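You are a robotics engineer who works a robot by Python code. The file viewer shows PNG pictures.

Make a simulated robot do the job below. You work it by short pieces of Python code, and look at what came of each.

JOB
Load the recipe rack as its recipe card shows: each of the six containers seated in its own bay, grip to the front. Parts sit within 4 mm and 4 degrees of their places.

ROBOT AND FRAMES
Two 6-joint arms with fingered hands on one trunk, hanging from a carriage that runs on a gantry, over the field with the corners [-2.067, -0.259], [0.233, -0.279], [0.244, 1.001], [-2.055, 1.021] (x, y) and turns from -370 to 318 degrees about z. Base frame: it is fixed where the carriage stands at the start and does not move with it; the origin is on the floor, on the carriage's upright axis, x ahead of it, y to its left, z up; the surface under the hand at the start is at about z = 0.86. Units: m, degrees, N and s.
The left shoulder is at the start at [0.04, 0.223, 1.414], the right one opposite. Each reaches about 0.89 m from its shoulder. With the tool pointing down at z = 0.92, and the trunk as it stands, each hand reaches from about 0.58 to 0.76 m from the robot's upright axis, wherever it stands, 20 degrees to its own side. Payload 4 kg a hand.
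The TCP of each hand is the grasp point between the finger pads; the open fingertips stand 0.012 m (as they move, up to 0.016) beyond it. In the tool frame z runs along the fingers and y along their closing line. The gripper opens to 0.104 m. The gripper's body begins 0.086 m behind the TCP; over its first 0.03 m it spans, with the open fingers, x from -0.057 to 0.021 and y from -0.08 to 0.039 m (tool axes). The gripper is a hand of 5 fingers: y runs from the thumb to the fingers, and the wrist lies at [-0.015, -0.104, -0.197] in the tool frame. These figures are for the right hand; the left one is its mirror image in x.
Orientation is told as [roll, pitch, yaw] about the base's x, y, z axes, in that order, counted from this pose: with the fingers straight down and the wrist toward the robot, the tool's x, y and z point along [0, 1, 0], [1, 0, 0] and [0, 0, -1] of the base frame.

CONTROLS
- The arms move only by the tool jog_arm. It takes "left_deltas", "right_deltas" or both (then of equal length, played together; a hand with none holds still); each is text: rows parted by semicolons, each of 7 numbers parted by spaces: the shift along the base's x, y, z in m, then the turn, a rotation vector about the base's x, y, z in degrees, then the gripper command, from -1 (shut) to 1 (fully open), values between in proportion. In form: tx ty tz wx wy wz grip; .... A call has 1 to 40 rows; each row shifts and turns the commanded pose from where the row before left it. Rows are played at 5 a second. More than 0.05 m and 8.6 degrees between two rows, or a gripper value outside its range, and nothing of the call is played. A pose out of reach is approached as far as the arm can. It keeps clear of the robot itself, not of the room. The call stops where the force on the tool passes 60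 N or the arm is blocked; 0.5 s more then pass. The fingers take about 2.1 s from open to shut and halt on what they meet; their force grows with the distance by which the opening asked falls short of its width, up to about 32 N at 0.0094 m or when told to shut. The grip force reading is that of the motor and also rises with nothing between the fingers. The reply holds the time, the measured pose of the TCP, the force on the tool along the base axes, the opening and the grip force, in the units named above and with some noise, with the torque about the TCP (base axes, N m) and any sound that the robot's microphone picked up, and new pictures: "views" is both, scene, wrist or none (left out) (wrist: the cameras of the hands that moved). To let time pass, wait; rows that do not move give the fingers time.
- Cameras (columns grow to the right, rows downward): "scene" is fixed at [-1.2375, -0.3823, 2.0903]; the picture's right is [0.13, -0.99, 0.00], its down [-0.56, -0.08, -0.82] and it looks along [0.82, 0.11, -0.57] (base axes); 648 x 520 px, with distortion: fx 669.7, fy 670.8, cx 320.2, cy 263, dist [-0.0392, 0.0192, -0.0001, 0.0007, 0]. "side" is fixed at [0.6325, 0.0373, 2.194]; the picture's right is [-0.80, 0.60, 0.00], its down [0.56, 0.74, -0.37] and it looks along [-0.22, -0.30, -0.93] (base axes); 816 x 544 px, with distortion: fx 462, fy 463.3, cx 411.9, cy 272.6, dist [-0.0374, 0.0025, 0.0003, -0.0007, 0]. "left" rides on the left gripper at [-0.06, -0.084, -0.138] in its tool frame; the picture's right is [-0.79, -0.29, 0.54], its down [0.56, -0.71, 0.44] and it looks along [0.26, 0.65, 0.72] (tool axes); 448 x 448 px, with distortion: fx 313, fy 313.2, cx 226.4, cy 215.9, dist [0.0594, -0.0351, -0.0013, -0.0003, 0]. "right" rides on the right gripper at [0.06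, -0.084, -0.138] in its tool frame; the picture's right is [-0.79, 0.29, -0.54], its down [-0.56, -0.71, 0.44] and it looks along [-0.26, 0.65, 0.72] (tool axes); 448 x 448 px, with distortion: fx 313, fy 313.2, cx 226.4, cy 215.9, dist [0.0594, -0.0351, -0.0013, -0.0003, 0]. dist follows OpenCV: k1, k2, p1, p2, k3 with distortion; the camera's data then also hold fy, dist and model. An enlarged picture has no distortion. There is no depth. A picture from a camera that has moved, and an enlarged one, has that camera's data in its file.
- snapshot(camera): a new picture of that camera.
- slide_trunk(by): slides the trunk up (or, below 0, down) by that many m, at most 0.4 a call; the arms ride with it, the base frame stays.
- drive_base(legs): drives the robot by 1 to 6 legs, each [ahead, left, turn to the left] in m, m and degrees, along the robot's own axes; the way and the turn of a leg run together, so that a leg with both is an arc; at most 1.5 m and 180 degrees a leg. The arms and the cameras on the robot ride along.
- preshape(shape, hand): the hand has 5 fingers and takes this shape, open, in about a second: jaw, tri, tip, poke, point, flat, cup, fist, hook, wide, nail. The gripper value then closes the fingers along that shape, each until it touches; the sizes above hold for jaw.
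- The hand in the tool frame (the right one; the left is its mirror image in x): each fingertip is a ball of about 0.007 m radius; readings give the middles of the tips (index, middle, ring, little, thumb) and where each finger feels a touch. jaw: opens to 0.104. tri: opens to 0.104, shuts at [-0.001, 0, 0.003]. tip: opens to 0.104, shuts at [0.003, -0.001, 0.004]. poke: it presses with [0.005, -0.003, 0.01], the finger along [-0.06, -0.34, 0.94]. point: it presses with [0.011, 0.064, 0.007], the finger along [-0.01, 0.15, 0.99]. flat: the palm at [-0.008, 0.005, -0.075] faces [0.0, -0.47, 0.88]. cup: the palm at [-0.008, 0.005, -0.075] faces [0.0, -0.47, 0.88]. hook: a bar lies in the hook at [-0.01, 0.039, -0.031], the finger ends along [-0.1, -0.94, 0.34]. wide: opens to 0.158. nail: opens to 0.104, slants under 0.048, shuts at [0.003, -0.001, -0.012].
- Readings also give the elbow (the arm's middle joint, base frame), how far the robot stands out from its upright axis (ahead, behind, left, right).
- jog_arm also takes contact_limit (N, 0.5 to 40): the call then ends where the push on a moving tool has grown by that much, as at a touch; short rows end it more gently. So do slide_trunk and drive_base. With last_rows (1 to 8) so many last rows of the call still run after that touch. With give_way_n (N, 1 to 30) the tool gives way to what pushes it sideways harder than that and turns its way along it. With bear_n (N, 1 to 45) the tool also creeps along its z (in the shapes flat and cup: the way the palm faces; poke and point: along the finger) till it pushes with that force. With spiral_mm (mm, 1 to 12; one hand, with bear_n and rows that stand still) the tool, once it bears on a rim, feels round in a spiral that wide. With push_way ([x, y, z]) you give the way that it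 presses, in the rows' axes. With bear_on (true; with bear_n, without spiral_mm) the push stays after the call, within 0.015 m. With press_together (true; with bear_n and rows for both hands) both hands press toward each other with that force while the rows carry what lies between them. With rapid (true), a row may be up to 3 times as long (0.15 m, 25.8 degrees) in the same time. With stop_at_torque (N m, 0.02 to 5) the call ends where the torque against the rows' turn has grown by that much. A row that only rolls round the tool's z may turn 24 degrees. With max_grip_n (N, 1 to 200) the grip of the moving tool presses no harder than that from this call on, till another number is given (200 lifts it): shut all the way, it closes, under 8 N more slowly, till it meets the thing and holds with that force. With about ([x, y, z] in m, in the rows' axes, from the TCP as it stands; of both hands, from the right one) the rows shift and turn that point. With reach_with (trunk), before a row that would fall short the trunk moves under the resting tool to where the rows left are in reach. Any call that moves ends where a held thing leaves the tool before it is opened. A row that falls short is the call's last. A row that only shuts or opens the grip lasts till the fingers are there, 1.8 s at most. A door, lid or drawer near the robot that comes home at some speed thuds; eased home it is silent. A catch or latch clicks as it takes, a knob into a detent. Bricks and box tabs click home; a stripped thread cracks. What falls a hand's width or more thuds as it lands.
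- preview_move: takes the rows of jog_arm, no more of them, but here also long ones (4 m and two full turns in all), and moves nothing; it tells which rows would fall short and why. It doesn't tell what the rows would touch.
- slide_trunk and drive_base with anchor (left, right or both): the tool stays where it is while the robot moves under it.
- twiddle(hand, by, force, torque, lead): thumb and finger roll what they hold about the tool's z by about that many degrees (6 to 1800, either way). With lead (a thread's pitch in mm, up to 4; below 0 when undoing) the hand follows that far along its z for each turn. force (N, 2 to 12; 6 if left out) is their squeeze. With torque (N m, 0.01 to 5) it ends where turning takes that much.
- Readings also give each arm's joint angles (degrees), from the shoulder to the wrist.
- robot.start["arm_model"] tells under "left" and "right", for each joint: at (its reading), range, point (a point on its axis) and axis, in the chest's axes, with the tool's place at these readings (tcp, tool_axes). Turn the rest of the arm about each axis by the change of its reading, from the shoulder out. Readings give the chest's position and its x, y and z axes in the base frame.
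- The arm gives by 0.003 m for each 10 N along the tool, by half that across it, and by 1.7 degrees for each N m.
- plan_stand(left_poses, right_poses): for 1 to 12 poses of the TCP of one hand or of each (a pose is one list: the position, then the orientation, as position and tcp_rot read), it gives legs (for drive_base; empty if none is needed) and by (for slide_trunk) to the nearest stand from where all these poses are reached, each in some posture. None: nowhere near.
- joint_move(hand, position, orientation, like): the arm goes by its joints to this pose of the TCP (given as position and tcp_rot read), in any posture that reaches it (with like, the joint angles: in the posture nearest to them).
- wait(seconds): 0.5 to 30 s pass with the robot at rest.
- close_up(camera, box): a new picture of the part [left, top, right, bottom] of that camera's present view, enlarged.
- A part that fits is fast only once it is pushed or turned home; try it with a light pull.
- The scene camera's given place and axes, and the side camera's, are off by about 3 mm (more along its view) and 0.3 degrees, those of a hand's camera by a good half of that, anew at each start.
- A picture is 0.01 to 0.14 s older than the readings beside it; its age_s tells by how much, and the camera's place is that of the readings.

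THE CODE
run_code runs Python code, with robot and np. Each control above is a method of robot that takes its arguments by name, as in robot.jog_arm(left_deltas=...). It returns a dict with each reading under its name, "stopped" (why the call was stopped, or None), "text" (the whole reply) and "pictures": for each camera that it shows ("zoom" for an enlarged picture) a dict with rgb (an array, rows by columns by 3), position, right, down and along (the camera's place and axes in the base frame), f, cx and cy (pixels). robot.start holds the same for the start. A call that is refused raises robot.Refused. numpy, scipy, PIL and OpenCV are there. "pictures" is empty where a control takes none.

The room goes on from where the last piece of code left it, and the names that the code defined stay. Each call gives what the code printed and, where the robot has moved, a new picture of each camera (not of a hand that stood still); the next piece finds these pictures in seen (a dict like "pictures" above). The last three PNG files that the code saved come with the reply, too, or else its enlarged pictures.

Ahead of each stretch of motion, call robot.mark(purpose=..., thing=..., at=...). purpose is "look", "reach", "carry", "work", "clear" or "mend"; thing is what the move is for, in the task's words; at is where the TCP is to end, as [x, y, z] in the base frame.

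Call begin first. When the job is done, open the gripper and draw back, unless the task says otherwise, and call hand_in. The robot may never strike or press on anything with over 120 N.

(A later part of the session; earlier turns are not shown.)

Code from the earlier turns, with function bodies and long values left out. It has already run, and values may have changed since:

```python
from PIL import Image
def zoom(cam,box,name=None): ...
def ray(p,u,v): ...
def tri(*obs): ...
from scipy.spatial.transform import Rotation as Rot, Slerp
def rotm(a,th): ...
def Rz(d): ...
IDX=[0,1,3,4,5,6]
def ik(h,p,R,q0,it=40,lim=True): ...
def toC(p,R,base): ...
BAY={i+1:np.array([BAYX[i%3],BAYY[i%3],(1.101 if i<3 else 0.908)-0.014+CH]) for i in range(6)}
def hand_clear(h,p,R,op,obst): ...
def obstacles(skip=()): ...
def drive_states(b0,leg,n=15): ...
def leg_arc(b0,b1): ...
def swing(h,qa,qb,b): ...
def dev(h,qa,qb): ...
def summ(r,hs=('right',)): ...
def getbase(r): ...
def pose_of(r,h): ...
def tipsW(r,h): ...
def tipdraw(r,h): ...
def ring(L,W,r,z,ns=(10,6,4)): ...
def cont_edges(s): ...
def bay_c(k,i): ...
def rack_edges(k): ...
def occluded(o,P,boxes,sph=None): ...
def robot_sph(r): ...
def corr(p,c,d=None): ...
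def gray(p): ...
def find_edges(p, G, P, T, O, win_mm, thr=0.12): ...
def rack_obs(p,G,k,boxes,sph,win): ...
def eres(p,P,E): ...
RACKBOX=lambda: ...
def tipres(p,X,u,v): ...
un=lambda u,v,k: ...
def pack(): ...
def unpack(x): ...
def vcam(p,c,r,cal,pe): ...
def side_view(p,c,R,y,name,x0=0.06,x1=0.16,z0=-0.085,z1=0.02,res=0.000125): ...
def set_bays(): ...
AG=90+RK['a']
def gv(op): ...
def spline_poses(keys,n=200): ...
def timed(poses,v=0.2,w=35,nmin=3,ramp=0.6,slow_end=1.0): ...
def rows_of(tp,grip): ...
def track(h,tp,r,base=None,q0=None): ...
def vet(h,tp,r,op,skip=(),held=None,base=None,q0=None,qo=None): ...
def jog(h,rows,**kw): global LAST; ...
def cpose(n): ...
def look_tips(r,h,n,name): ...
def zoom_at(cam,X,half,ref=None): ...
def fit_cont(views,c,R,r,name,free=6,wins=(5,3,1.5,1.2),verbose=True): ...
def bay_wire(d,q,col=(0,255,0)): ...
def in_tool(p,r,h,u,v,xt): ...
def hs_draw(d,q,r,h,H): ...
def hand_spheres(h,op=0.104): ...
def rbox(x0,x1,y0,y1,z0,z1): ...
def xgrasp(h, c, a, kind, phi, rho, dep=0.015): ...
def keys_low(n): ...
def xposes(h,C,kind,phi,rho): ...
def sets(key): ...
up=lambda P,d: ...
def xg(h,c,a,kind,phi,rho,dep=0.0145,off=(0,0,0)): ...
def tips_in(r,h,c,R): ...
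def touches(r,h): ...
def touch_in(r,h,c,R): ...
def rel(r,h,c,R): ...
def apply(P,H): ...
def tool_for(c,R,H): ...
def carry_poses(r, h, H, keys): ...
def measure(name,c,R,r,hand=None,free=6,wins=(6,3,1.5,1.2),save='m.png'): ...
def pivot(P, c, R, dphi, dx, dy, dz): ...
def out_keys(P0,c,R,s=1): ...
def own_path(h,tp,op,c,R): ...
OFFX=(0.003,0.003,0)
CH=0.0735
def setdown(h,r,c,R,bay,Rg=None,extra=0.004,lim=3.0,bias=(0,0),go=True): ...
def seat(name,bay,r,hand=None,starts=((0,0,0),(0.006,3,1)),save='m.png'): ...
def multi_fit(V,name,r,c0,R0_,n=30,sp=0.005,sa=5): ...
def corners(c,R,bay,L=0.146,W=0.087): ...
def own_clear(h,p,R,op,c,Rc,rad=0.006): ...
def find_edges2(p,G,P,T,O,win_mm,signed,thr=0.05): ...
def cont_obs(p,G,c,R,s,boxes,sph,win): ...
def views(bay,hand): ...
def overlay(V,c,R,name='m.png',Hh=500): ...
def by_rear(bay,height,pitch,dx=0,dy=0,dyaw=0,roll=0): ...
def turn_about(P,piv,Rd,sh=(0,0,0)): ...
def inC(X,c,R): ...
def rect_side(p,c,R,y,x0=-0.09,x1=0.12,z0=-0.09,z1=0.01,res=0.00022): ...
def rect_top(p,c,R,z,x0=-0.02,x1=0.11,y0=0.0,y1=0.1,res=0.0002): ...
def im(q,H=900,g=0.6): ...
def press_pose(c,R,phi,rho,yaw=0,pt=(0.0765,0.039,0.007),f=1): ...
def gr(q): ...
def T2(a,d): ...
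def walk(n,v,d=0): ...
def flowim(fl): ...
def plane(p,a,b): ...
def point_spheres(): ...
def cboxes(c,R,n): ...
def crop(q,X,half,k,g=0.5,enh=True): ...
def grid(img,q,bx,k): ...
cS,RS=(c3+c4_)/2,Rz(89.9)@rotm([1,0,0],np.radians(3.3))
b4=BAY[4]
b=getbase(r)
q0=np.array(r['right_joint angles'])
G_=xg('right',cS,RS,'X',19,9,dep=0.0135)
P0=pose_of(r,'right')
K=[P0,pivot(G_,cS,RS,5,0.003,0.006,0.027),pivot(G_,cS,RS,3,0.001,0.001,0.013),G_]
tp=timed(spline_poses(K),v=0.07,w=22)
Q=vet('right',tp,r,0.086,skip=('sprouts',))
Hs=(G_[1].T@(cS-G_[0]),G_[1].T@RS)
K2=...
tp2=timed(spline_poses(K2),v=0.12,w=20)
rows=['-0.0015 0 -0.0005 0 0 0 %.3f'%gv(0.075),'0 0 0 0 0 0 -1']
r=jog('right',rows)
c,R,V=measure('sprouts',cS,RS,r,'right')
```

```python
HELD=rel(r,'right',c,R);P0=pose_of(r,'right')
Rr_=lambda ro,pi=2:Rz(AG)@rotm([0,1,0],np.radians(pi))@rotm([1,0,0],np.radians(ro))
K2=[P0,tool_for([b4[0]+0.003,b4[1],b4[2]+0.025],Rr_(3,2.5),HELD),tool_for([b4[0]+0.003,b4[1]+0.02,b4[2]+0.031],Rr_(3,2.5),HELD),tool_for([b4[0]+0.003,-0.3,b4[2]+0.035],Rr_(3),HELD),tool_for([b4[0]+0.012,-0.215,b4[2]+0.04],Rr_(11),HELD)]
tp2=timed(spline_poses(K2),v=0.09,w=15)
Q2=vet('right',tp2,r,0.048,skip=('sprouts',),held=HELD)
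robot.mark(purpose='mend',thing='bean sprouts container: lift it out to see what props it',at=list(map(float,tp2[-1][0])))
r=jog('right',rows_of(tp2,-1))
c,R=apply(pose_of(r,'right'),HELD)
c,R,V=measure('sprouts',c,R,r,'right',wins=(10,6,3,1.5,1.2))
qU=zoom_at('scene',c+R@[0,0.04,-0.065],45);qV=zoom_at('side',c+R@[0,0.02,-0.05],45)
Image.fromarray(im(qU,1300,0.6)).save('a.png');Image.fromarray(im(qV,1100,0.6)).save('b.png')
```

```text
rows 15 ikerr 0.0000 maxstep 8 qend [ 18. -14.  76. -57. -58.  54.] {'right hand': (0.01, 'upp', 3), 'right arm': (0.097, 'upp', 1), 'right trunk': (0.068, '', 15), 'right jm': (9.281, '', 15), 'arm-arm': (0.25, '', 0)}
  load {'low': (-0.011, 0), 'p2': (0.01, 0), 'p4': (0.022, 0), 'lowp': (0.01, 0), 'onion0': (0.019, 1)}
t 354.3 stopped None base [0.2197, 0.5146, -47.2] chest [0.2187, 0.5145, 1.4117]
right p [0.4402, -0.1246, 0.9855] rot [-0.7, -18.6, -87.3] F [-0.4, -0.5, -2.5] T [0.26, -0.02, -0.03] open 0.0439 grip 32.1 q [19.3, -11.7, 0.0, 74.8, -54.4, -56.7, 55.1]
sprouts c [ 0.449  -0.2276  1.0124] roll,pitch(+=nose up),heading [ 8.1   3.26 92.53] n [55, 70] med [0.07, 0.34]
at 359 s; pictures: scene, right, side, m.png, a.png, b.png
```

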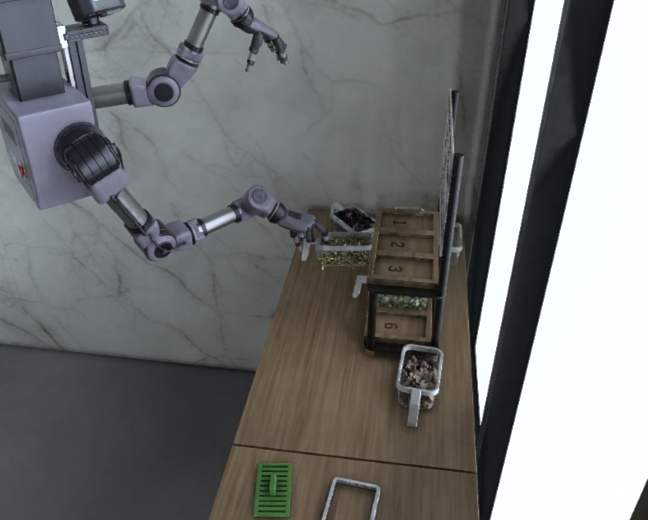

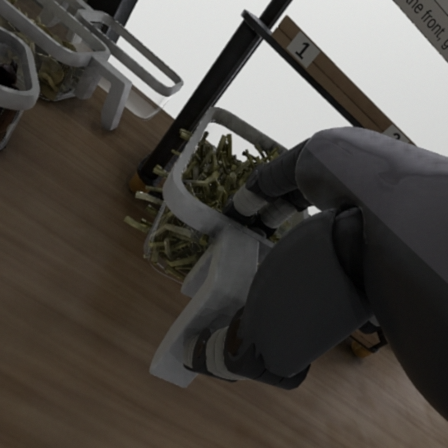

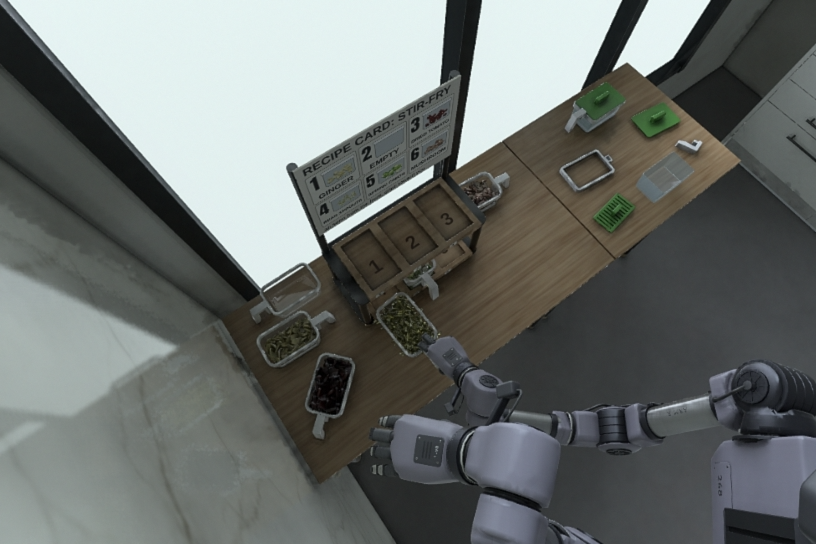

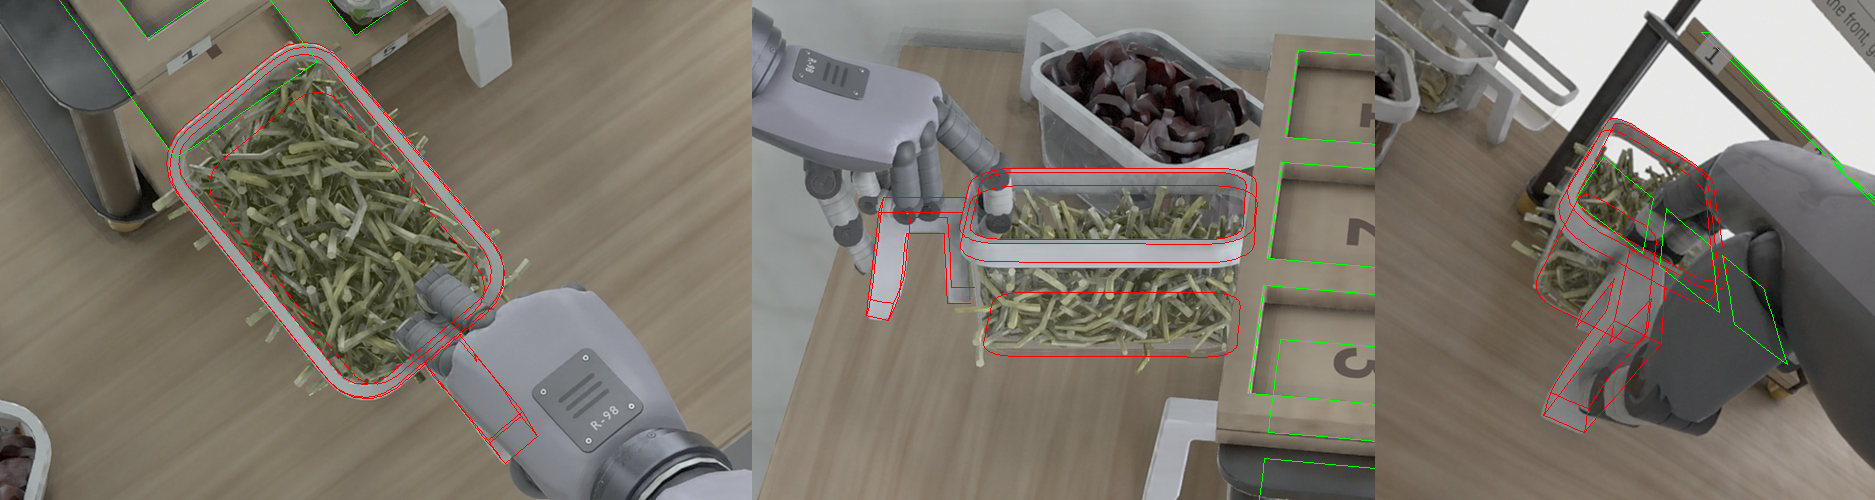

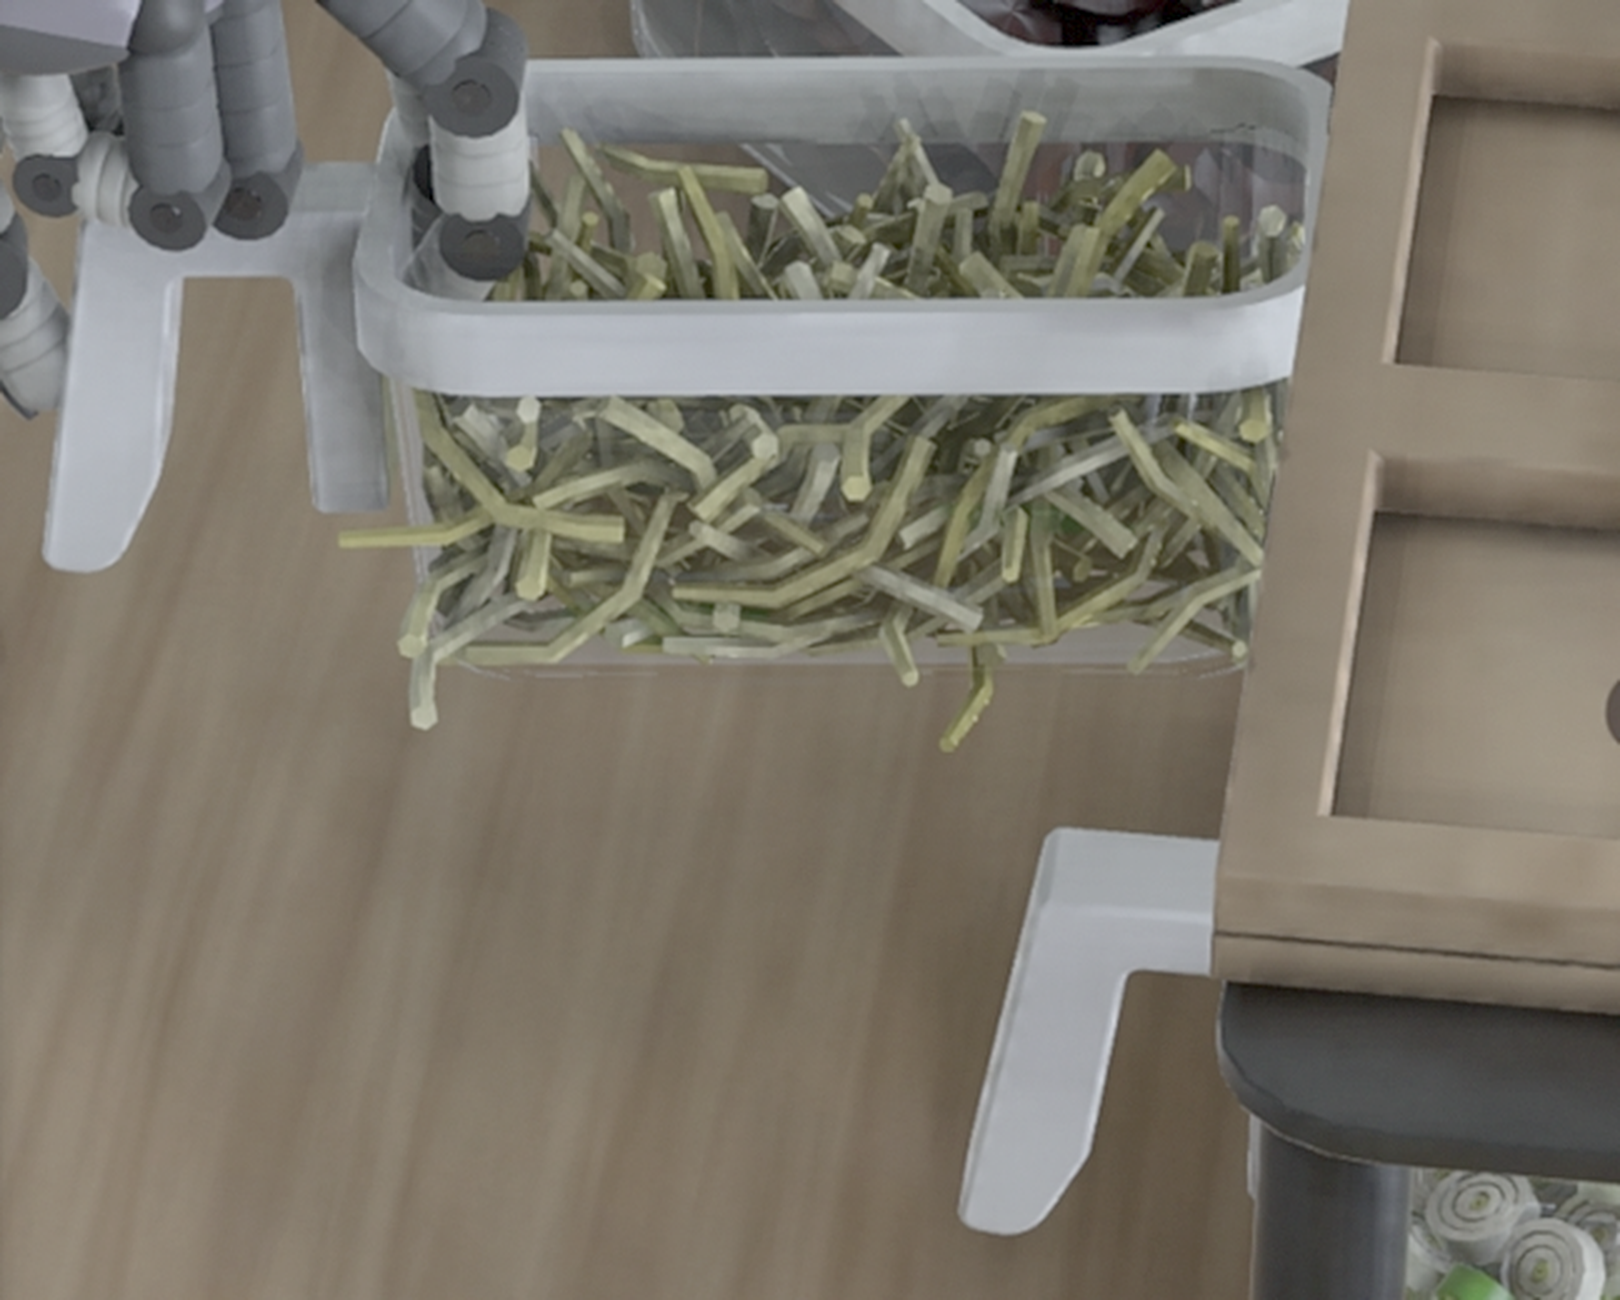

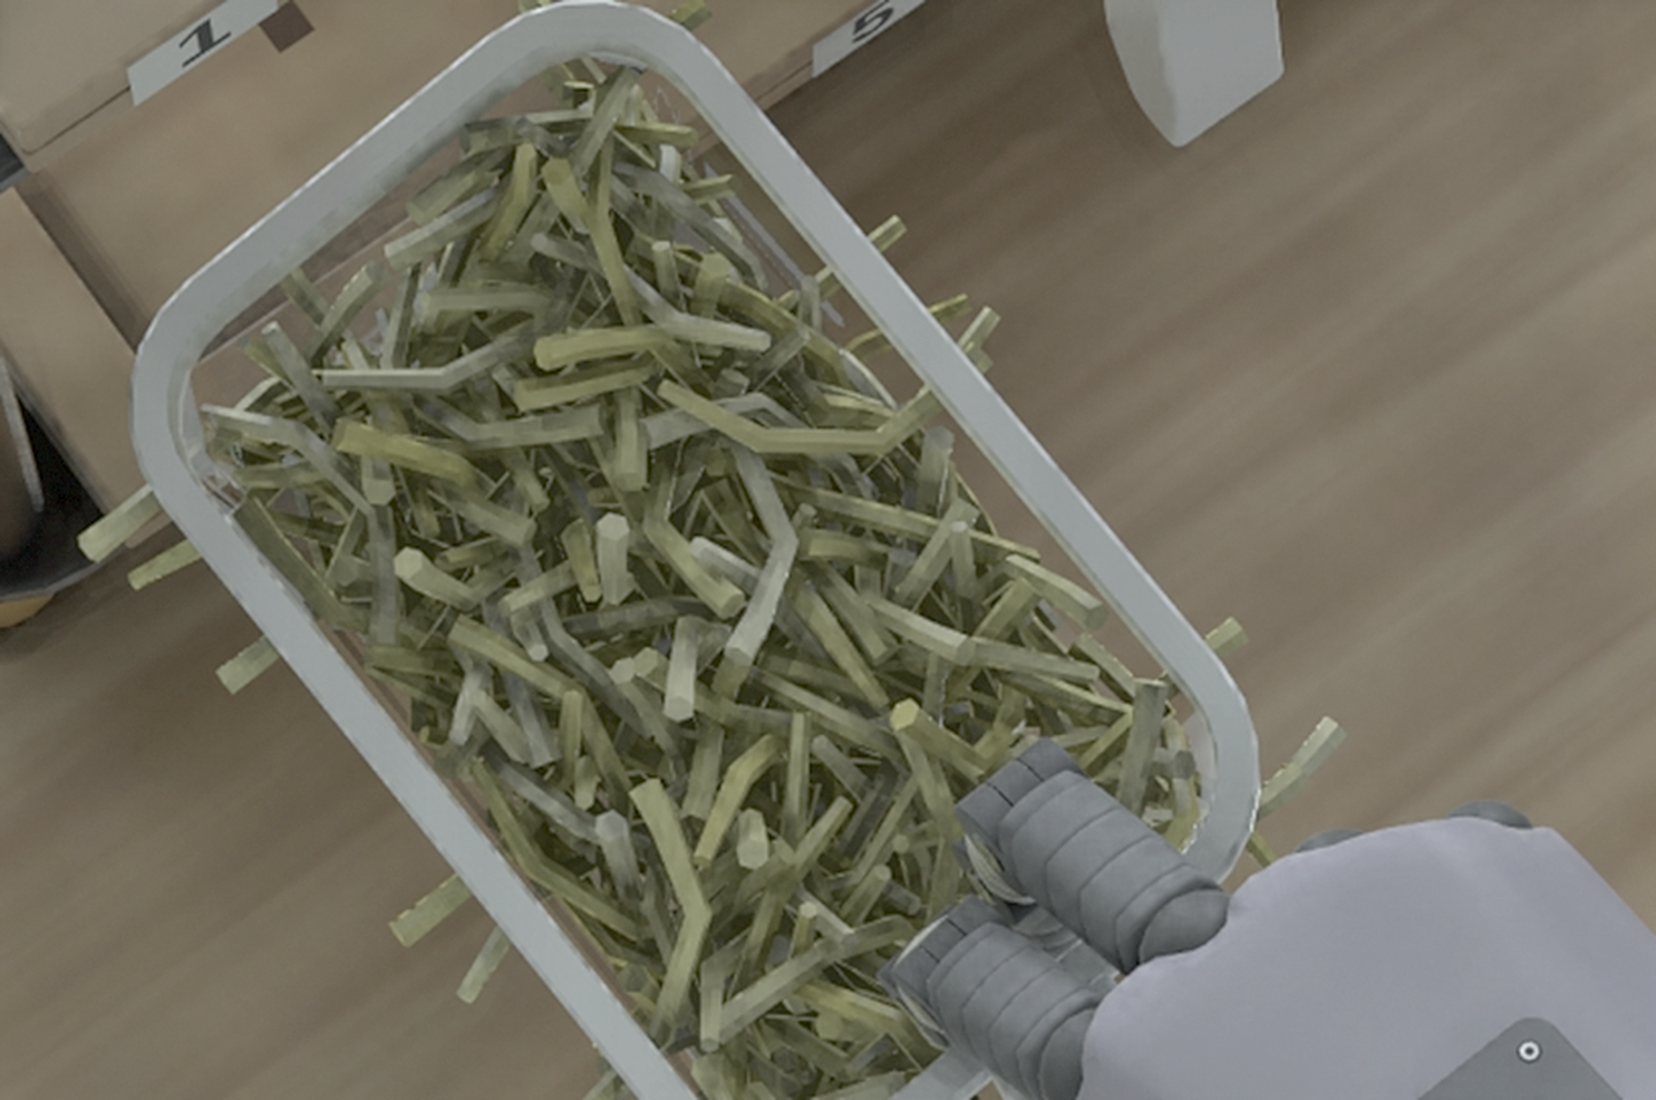

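```python
cA,RA=c.copy(),R.copy()
ku=520/1300;kv=542/1100
for n,a,d in [('low end',(424,718),(1333,727)),('thin end',(948,745),(966,298)),('thin j1',(985,685),(905,318)),('thin j2',(975,650),(848,352)),('c?',(908,678),(989,313)),('far',(530,588),(1237,628)),('?',(856,490),(989,313)),('?',(1010,575),(895,223)),('?',(1135,667),(895,223)),('?',(726,622),(985,360))]:
    X_,e=tri((qU,a[0]*ku,a[1]*ku),(qV,d[0]*kv,d[1]*kv));print(n,np.round(inC(X_,c,R)+[0,0,CH],4),e)
for n,a in [('low',(424,718)),('2nd',(411,644)),('far',(530,588)),('b',(726,622)),('c',(908,678)),('thin',(948,745)),('f',(992,655)),('g',(1135,667)),('h',(1238,651)),('e',(1010,575))]:
    o,d=ray(qU,a[0]*ku,a[1]*ku);o=inC(o,c,R);d=d@R
    print(n,[np.round((o+d*(y-o[1])/d[1]+[0,0,CH])[[0,2]]*1000,1).tolist() for y in(0.045,0.053,0.062)])
```

```text
low end [0.069  0.0622 0.0054] [0.0002, 0.0002]
thin end [-0.0172  0.0617  0.0008] [0.0, 0.0]
thin j1 [-0.0214  0.052   0.0066] [0.0015, 0.0015]
thin j2 [-0.0209  0.0422  0.0085] [0.0002, 0.0002]
c? [-0.0111  0.0621  0.0133] [0.0001, 0.0001]
far [0.0509 0.0592 0.0279] [0.0002, 0.0002]
? [-0.0045  0.06    0.0466] [0.0014, 0.0014]
? [-0.0279  0.0588  0.0305] [0.0001, 0.0001]
? [-0.0397  0.059   0.012 ] [0.0084, 0.0084]
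? [0.0073 0.0581 0.0239] [0.0117, 0.0117]
low [[70.9, -3.2], [69.9, 0.8], [68.9, 5.4]]
2nd [[72.5, 10.5], [71.5, 14.5], [70.5, 19.0]]
far [[52.3, 20.9], [51.4, 24.9], [50.5, 29.3]]
b [[20.0, 14.8], [19.3, 18.8], [18.5, 23.3]]
c [[-9.8, 4.7], [-10.3, 8.7], [-11.0, 13.2]]
thin [[-16.1, -7.7], [-16.6, -3.6], [-17.2, 1.0]]
f [[-23.7, 9.0], [-24.2, 13.0], [-24.8, 17.5]]
g [[-47.2, 6.9], [-47.6, 10.9], [-48.1, 15.4]]
h [[-64.2, 9.9], [-64.5, 13.9], [-64.9, 18.4]]
e [[-27.0, 23.7], [-27.5, 27.6], [-28.0, 32.0]]
at 359 s; pictures: none, as the robot has not moved
```

```python
print(np.round(tips_in(r,'right',c,R),4));print(touch_in(r,'right',c,R))
H1=rel(r,'right',c,R)
print(H1[0]-HELD[0],np.degrees(Rot.from_matrix(HELD[1].T@H1[1]).as_rotvec()))
c,R,V=measure('sprouts',c,R,r,None,save=None)
H2=rel(r,'right',c,R);print(H2[0]-H1[0],np.degrees(Rot.from_matrix(H1[1].T@H2[1]).as_rotvec()))
r=robot.wait(seconds=0.5);LAST=r;summ(r);print(np.round(tips_in(r,'right',c,R),4));print(touch_in(r,'right',c,R))
```

```text
[[ 0.071  -0.0071 -0.0155]
 [ 0.0711  0.0121 -0.0173]
 [ 0.1256  0.0364  0.0371]
 [ 0.1299  0.0521  0.0391]
 [ 0.1391  0.0036 -0.0347]]
[array([ 0.0743, -0.0075, -0.0148]), array([ 0.0736,  0.012 , -0.0176]), None, None, array([ 0.1336,  0.0041, -0.0359])]
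[ 0.0061  0.0005 -0.0049] [-0.7791  1.9018  2.8486]
sprouts c [ 0.4494 -0.2267  1.0136] roll,pitch(+=nose up),heading [ 7.41  4.24 93.01] n [53, 75] med [0.09, 0.28]
[ 0.0004 -0.0005 -0.0014] [-0.7215  1.0308  0.349 ]
t 363.8 stopped None base [0.2197, 0.5146, -47.2] chest [0.2187, 0.5145, 1.4117]
right p [0.4402, -0.1246, 0.9855] rot [-0.7, -18.6, -87.3] F [-0.3, 0.2, -3.2] T [0.22, 0.0, 0.01] open 0.043 grip 32.1 q [19.3, -11.7, 0.0, 74.8, -54.4, -56.7, 55.1]
[[ 0.0704 -0.0071 -0.0155]
 [ 0.0706  0.0122 -0.0171]
 [ 0.1242  0.0355  0.0385]
 [ 0.1286  0.0511  0.0409]
 [ 0.1389  0.0034 -0.0334]]
[array([ 0.075 , -0.0053, -0.0149]), array([ 0.0746,  0.012 , -0.0182]), None, None, array([ 0.1343,  0.0036, -0.033 ])]
at 364 s; pictures: scene, side, 312_zoom.png, 313_zoom.png
```

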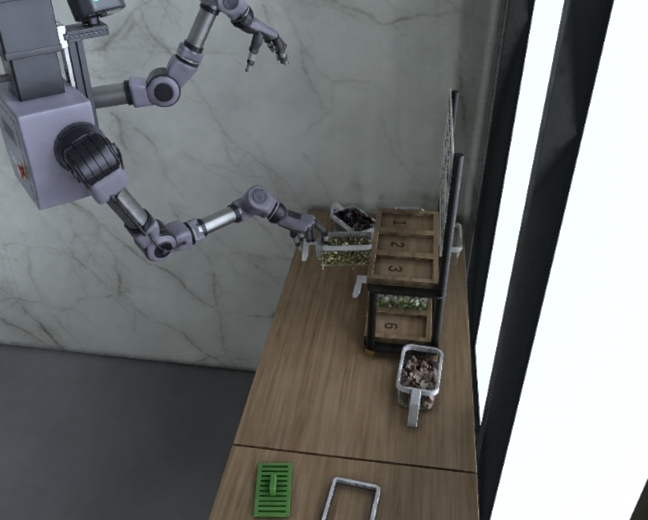

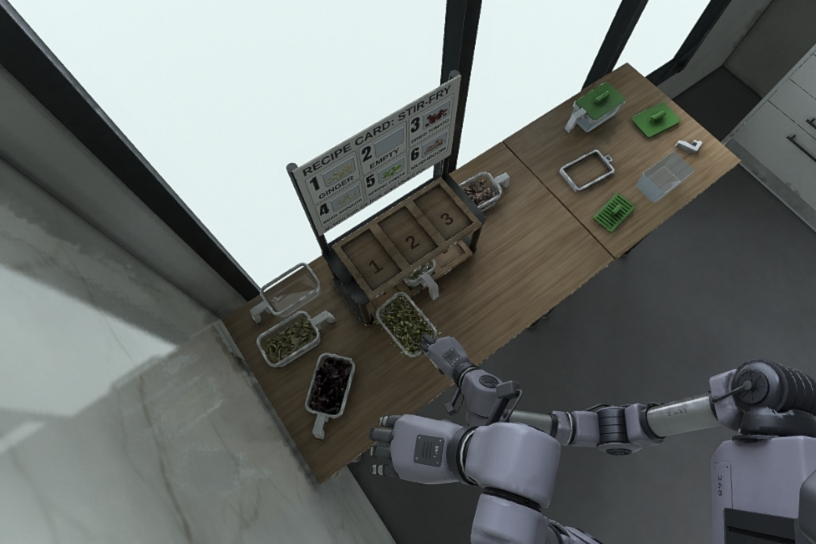

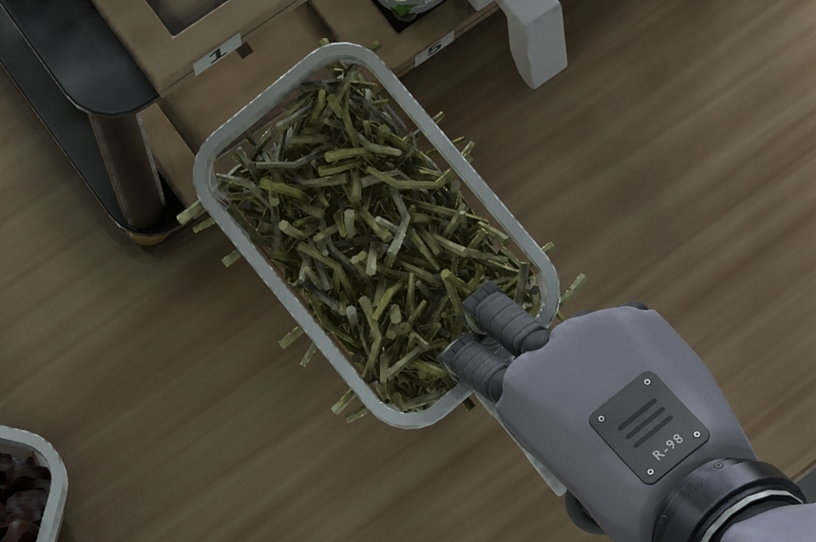

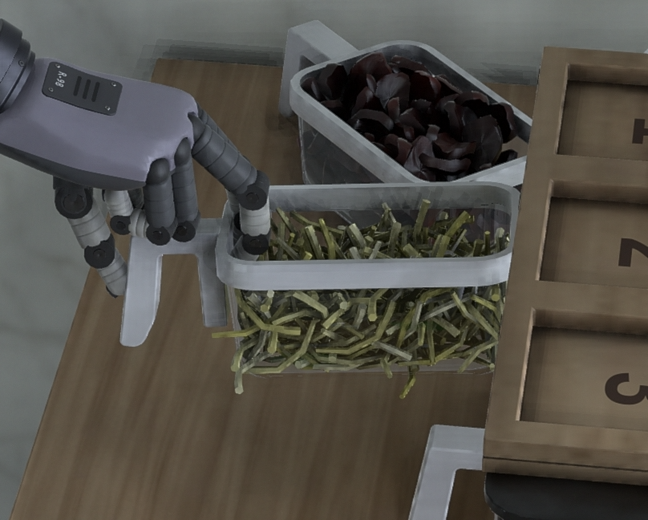

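```python
def bpose(bay,dx,dy,zb,roll,pitch=0,dyaw=0):
    Rg=Rz(AG+dyaw)@rotm([0,1,0],np.radians(pitch))@rotm([1,0,0],np.radians(roll))
    return BAY[bay]+[dx,dy,zb-CH]+Rg@[0,0,CH],Rg
def state(c,R,bay):
    B=c-R@[0,0,CH]-BAY[bay]+[0,0,CH];e=Rot.from_matrix(R).as_euler('xyz',degrees=True)
    print('  bottom dx,dy,zb',np.round(B*1000,1),'roll %.1f pitch %.1f dyaw %.1f'%(e[0],e[1],e[2]-AG));return B,e
def measure3(name,c,R,r,hand,wins=(6,3,1.5,1.2),save='m.png'):
    V=[zoom_at('side',c+R@[0.02,0,-0.02],68),zoom_at('scene',c+R@[0.02,0,-0.02],58),corr(zoom(hand,[110,100,400,390] if hand=='right' else [48,100,338,390]),hand)]
    c,R=fit_cont(V,c,R,r,name,6,wins)
    if save: overlay(V,c,R,save)
    return c,R,V
# allow for the creep of the next seconds
cc,RR=turn_about((c,R),c+R@[0.09,0,-0.02],R@rotm([0,1,0],np.radians(1.0))@rotm([1,0,0],np.radians(-0.7))@R.T)
HELD=rel(r,'right',cc,RR);P0=pose_of(r,'right')
K=[P0]+[tool_for(*bpose(4,*a),HELD) for a in[(0.0,0.10,0.029,1,2),(-0.001,0.03,0.024,0,2),(0.003,0.004,0.021,-1.5,1.5),(0.021,0.0,0.0195,-6,0.8)]]
tp=timed(spline_poses(K),v=0.1,w=14)
Q=vet('right',tp,r,0.048,skip=('sprouts',),held=HELD)
cl=[hand_clear('right',*P,0.048,obstacles(('sprouts',)))[0] for P in tp];print(np.round(np.array(cl)*1000))
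Q_,em=track('right',tp,r)
if min(cl)>-0.001 and em<1e-3:
    robot.mark(purpose='carry',thing='bean sprouts container to bay 4',at=list(map(float,tool_for(*bpose(4,0,0,0,0),HELD)[0])))
    r=jog('right',rows_of(tp,-1))
    c,R=apply(pose_of(r,'right'),HELD)
    c,R,V=measure3('sprouts',c,R,r,'right',wins=(9,5,3,1.5,1.2));state(c,R,4);print(np.round(tips_in(r,'right',c,R),4))
```

```text
rows 14 ikerr 0.0000 maxstep 8 qend [ 47.   4.  26. -43. -34.  75.] {'right hand': (0.01, 'upp', 14), 'right arm': (0.088, 'upp', 14), 'right trunk': (0.071, '', 0), 'right jm': (11.393, '', 0), 'arm-arm': (0.244, '', 14)}
  load {'p2': (0.001, 14), 'low': (0.002, 14), 'onion0': (0.018, 10), 'lowp': (0.023, 14), 'p4': (0.016, 14)}
[106. 106. 105. 102. 100.  89.  75.  61.  47.  33.  19.  10.  10.  10.  10.]
t 368.4 stopped None base [0.2197, 0.5146, -47.2] chest [0.2187, 0.5146, 1.4117]
right p [0.45, -0.2988, 0.9676] rot [12.3, -14.1, -93.9] F [-0.5, -1.5, -3.2] T [0.24, 0.04, 0.05] open 0.0425 grip 32.1 q [48.1, 4.3, 0.0, 24.2, -43.9, -33.2, 76.4]
sprouts c [ 0.4484 -0.4004  0.9879] roll,pitch(+=nose up),heading [-3.04  1.57 90.09] n [21, 4, 63] med [0.46, 0.12, 0.28]
  bottom dx,dy,zb [18.  -1.5 17.9] roll -3.0 pitch 1.6 dyaw 0.7
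[[ 0.0691 -0.0087 -0.013 ]
 [ 0.0686  0.0106 -0.0152]
 [ 0.1211  0.0355  0.0408]
 [ 0.1256  0.0511  0.0427]
 [ 0.1357  0.0007 -0.0291]]
at 370 s; pictures: scene, right, side, m.png
```

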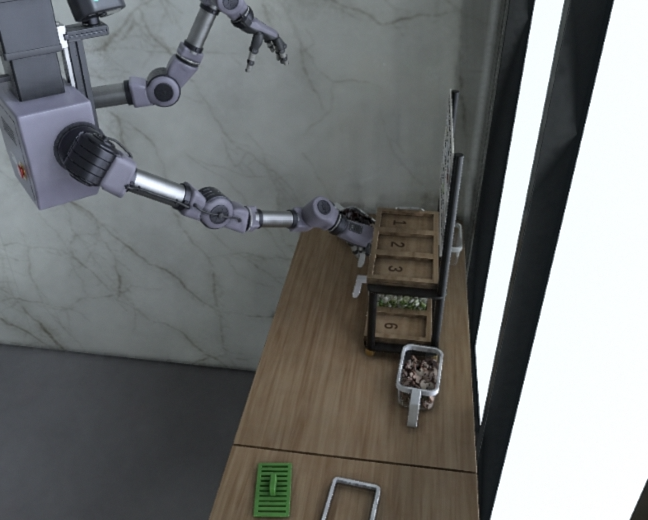

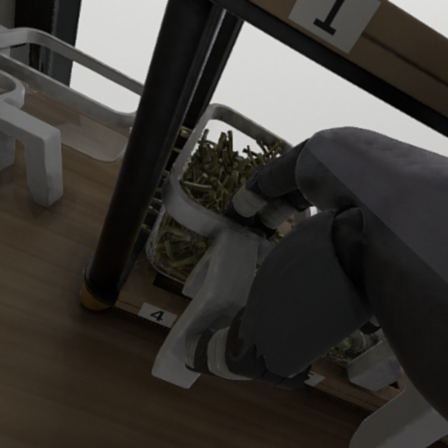

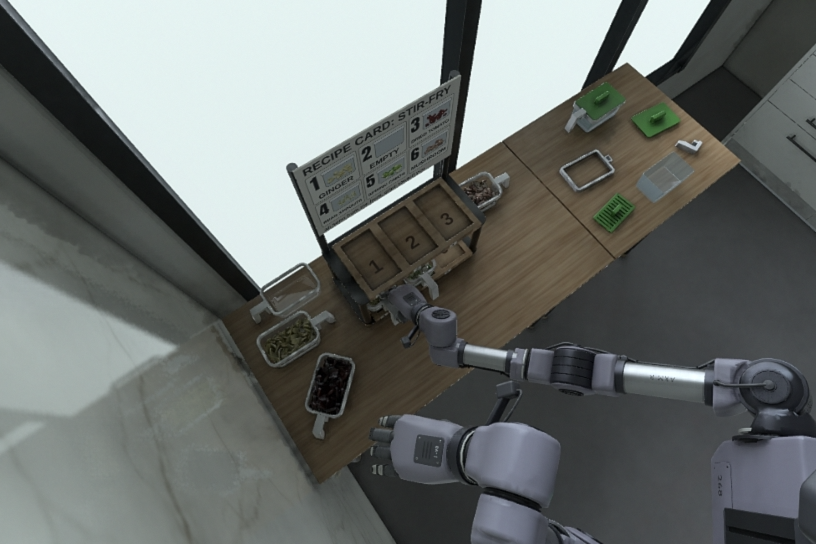

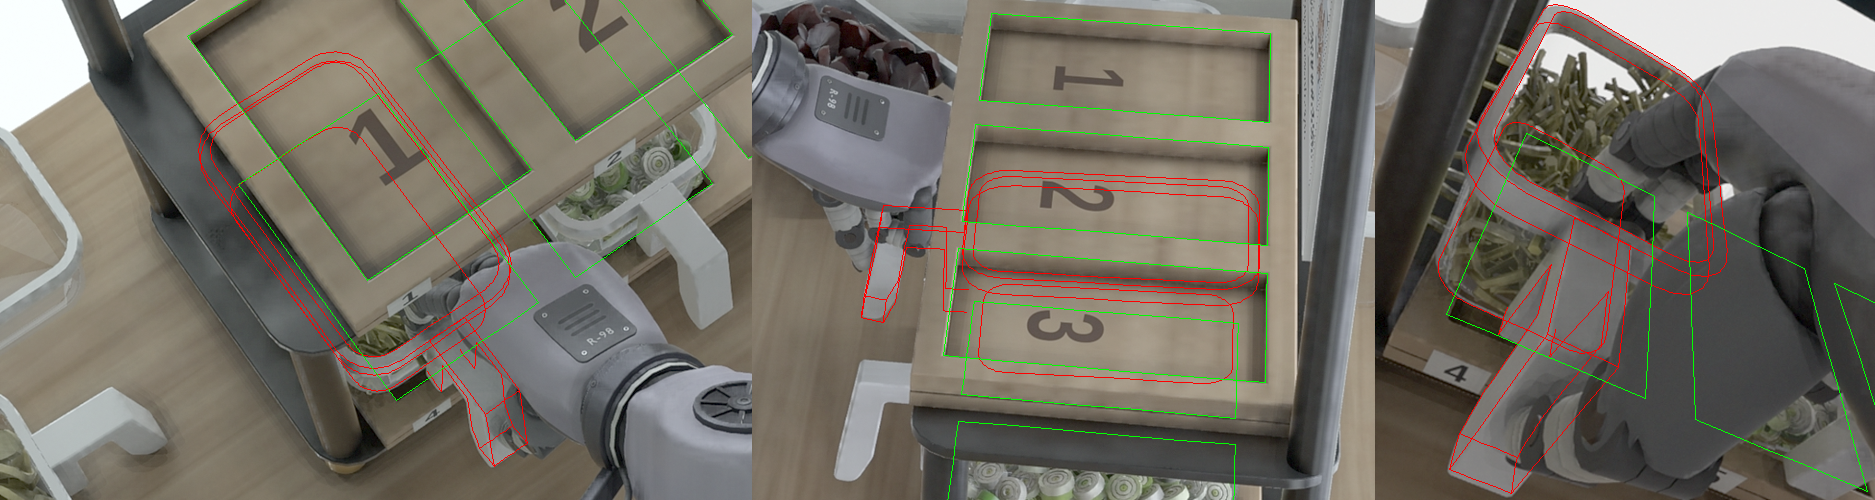

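```python
cp,Rp=apply(pose_of(r,'right'),HELD);state(cp,Rp,4);print(np.round(tips_in(r,'right',cp,Rp),4)[[0,1,4]])
cf,Rf=fit_cont(V[:2],cp,Rp,r,'sprouts',6,(6,3,1.5,1.2));state(cf,Rf,4);print(np.round(tips_in(r,'right',cf,Rf),4)[[0,1,4]])
ch,Rh=fit_cont(V[2:],cp,Rp,r,'sprouts',6,(9,6,3,1.5,1.2));state(ch,Rh,4);print(np.round(tips_in(r,'right',ch,Rh),4)[[0,1,4]])
print(touch_in(r,'right',cf,Rf))
overlay(V,cf,Rf,'m.png');overlay(V,cp,Rp,'a.png')
```

```text
bottom dx,dy,zb [21.5 -3.2 20.4] roll -5.9 pitch 1.2 dyaw 0.1
[[ 0.0713 -0.0072 -0.0161]
 [ 0.0706  0.0121 -0.0173]
 [ 0.1377  0.0037 -0.0322]]
sprouts c [ 0.4491 -0.4006  0.9874] roll,pitch(+=nose up),heading [-3.47  1.28 90.05] n [19, 4] med [0.05, 0.15]
  bottom dx,dy,zb [19.3 -1.3 17.4] roll -3.5 pitch 1.3 dyaw 0.6
[[ 0.0692 -0.0079 -0.0129]
 [ 0.0687  0.0115 -0.0149]
 [ 0.1358  0.0018 -0.0293]]
sprouts c [ 0.4482 -0.3985  0.9886] roll,pitch(+=nose up),heading [-3.69  1.34 90.01] n [67] med [0.25]
  bottom dx,dy,zb [18.7  0.7 18.7] roll -3.7 pitch 1.3 dyaw 0.6
[[ 0.0672 -0.0085 -0.0142]
 [ 0.0666  0.0108 -0.0161]
 [ 0.1337  0.0012 -0.0305]]
[array([ 0.0721, -0.0065, -0.0133]), array([ 0.0717,  0.0112, -0.017 ]), None, None, array([ 0.1316,  0.0018, -0.0302])]
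at 370 s; pictures: m.png, a.png
```

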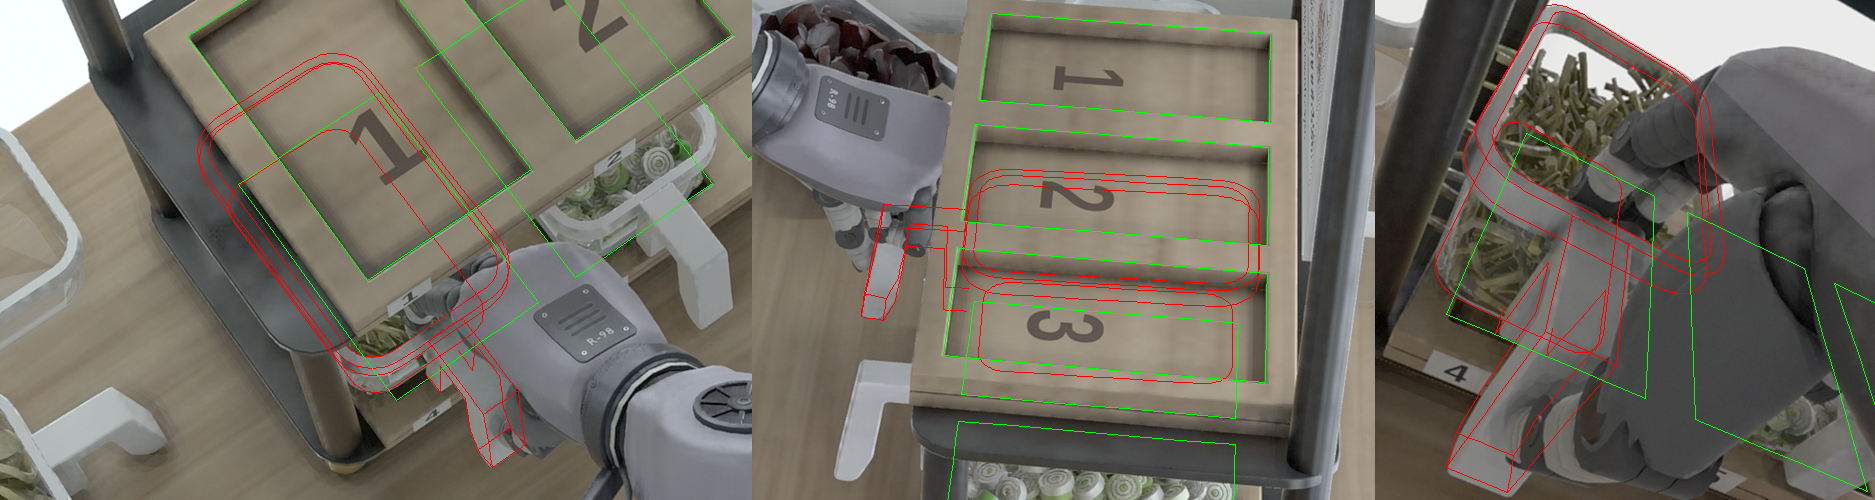

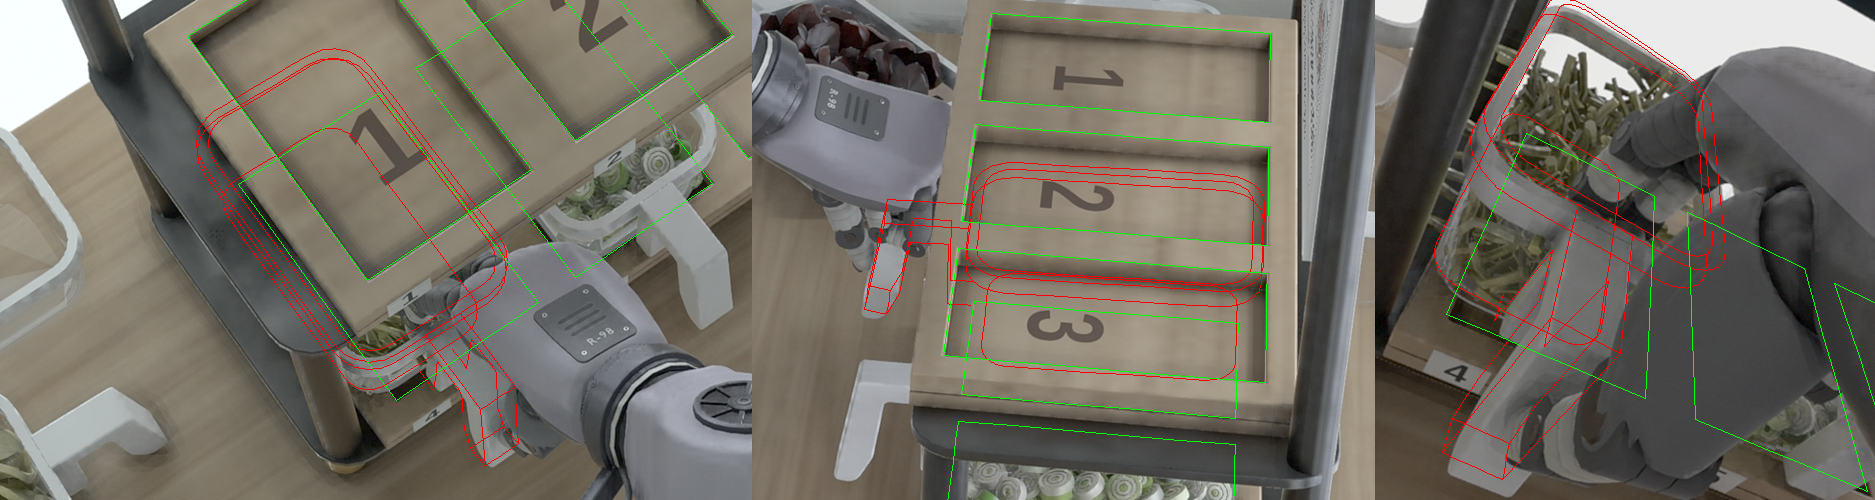

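```python
c,R=cf,Rf
cc,RR=turn_about((c,R),c+R@[0.09,0,-0.02],R@rotm([0,1,0],np.radians(0.5))@R.T,sh=(0,0,-0.0005))
HELD=rel(r,'right',cc,RR);P0=pose_of(r,'right')
K=[P0]+[tool_for(*bpose(4,*a),HELD) for a in[(0.0215,0.0,0.018,-7,0.2),(0.0215,0.0,0.0085,-8,0)]]
tp=timed(spline_poses(K),v=0.02,w=8,ramp=0.2)
print(len(tp),[hand_clear('right',*P,0.048,obstacles(('sprouts',))) for P in tp[::3]],track('right',tp,r)[1])
r=jog('right',rows_of(tp,-1),contact_limit=4)
c,R=apply(pose_of(r,'right'),HELD);state(c,R,4)
V=[zoom_at('side',c+R@[0.02,0,-0.02],68),zoom_at('scene',c+R@[0.02,0,-0.02],58),corr(zoom('right',[110,100,400,390]),'right')]
cf,Rf=fit_cont(V[:2],c,R,r,'sprouts',6,(7,4,2,1.2));state(cf,Rf,4)
ch,Rh=fit_cont(V[2:],c,R,r,'sprouts',6,(9,6,3,1.5,1.2));state(ch,Rh,4)
print(np.round(tips_in(r,'right',cf,Rf),4)[[0,1,4]],touch_in(r,'right',cf,Rf));overlay(V,cf,Rf,'m.png')
```

```text
7 [(0.0082, 'upp'), (0.0056, 'upp'), (0.0146, 'upp')] 7.445271375059919e-07
t 374.9 stopped None base [0.2197, 0.5146, -47.2] chest [0.2186, 0.5146, 1.4117]
right p [0.4497, -0.2961, 0.9606] rot [16.5, -12.3, -95.9] F [0.0, 1.4, -2.4] T [0.22, 0.02, 0.05] open 0.0421 grip 31.5 q [47.3, 4.9, 0.0, 24.9, -39.9, -31.4, 77.3]
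  bottom dx,dy,zb [21.1  2.2  8.5] roll -7.7 pitch 0.3 dyaw -0.5
sprouts c [ 0.4435 -0.4009  0.9747] roll,pitch(+=nose up),heading [-6.35  0.37 88.2 ] n [26] med [0.09]
  bottom dx,dy,zb [17.3 -0.7  5. ] roll -6.4 pitch 0.4 dyaw -1.2
sprouts c [ 0.4445 -0.4004  0.9787] roll,pitch(+=nose up),heading [-6.75  0.24 88.41] n [52] med [0.12]
  bottom dx,dy,zb [18.9 -0.   9.1] roll -6.8 pitch 0.2 dyaw -1.0
[[ 0.072  -0.0087 -0.01  ]
 [ 0.0722  0.0094 -0.012 ]
 [ 0.1399 -0.     -0.0254]] [array([ 0.0751, -0.0086, -0.0097]), array([ 0.0755,  0.0095, -0.0133]), None, None, array([ 0.1358,  0.0006, -0.0254])]
at 377 s; pictures: scene, right, side, m.png
```

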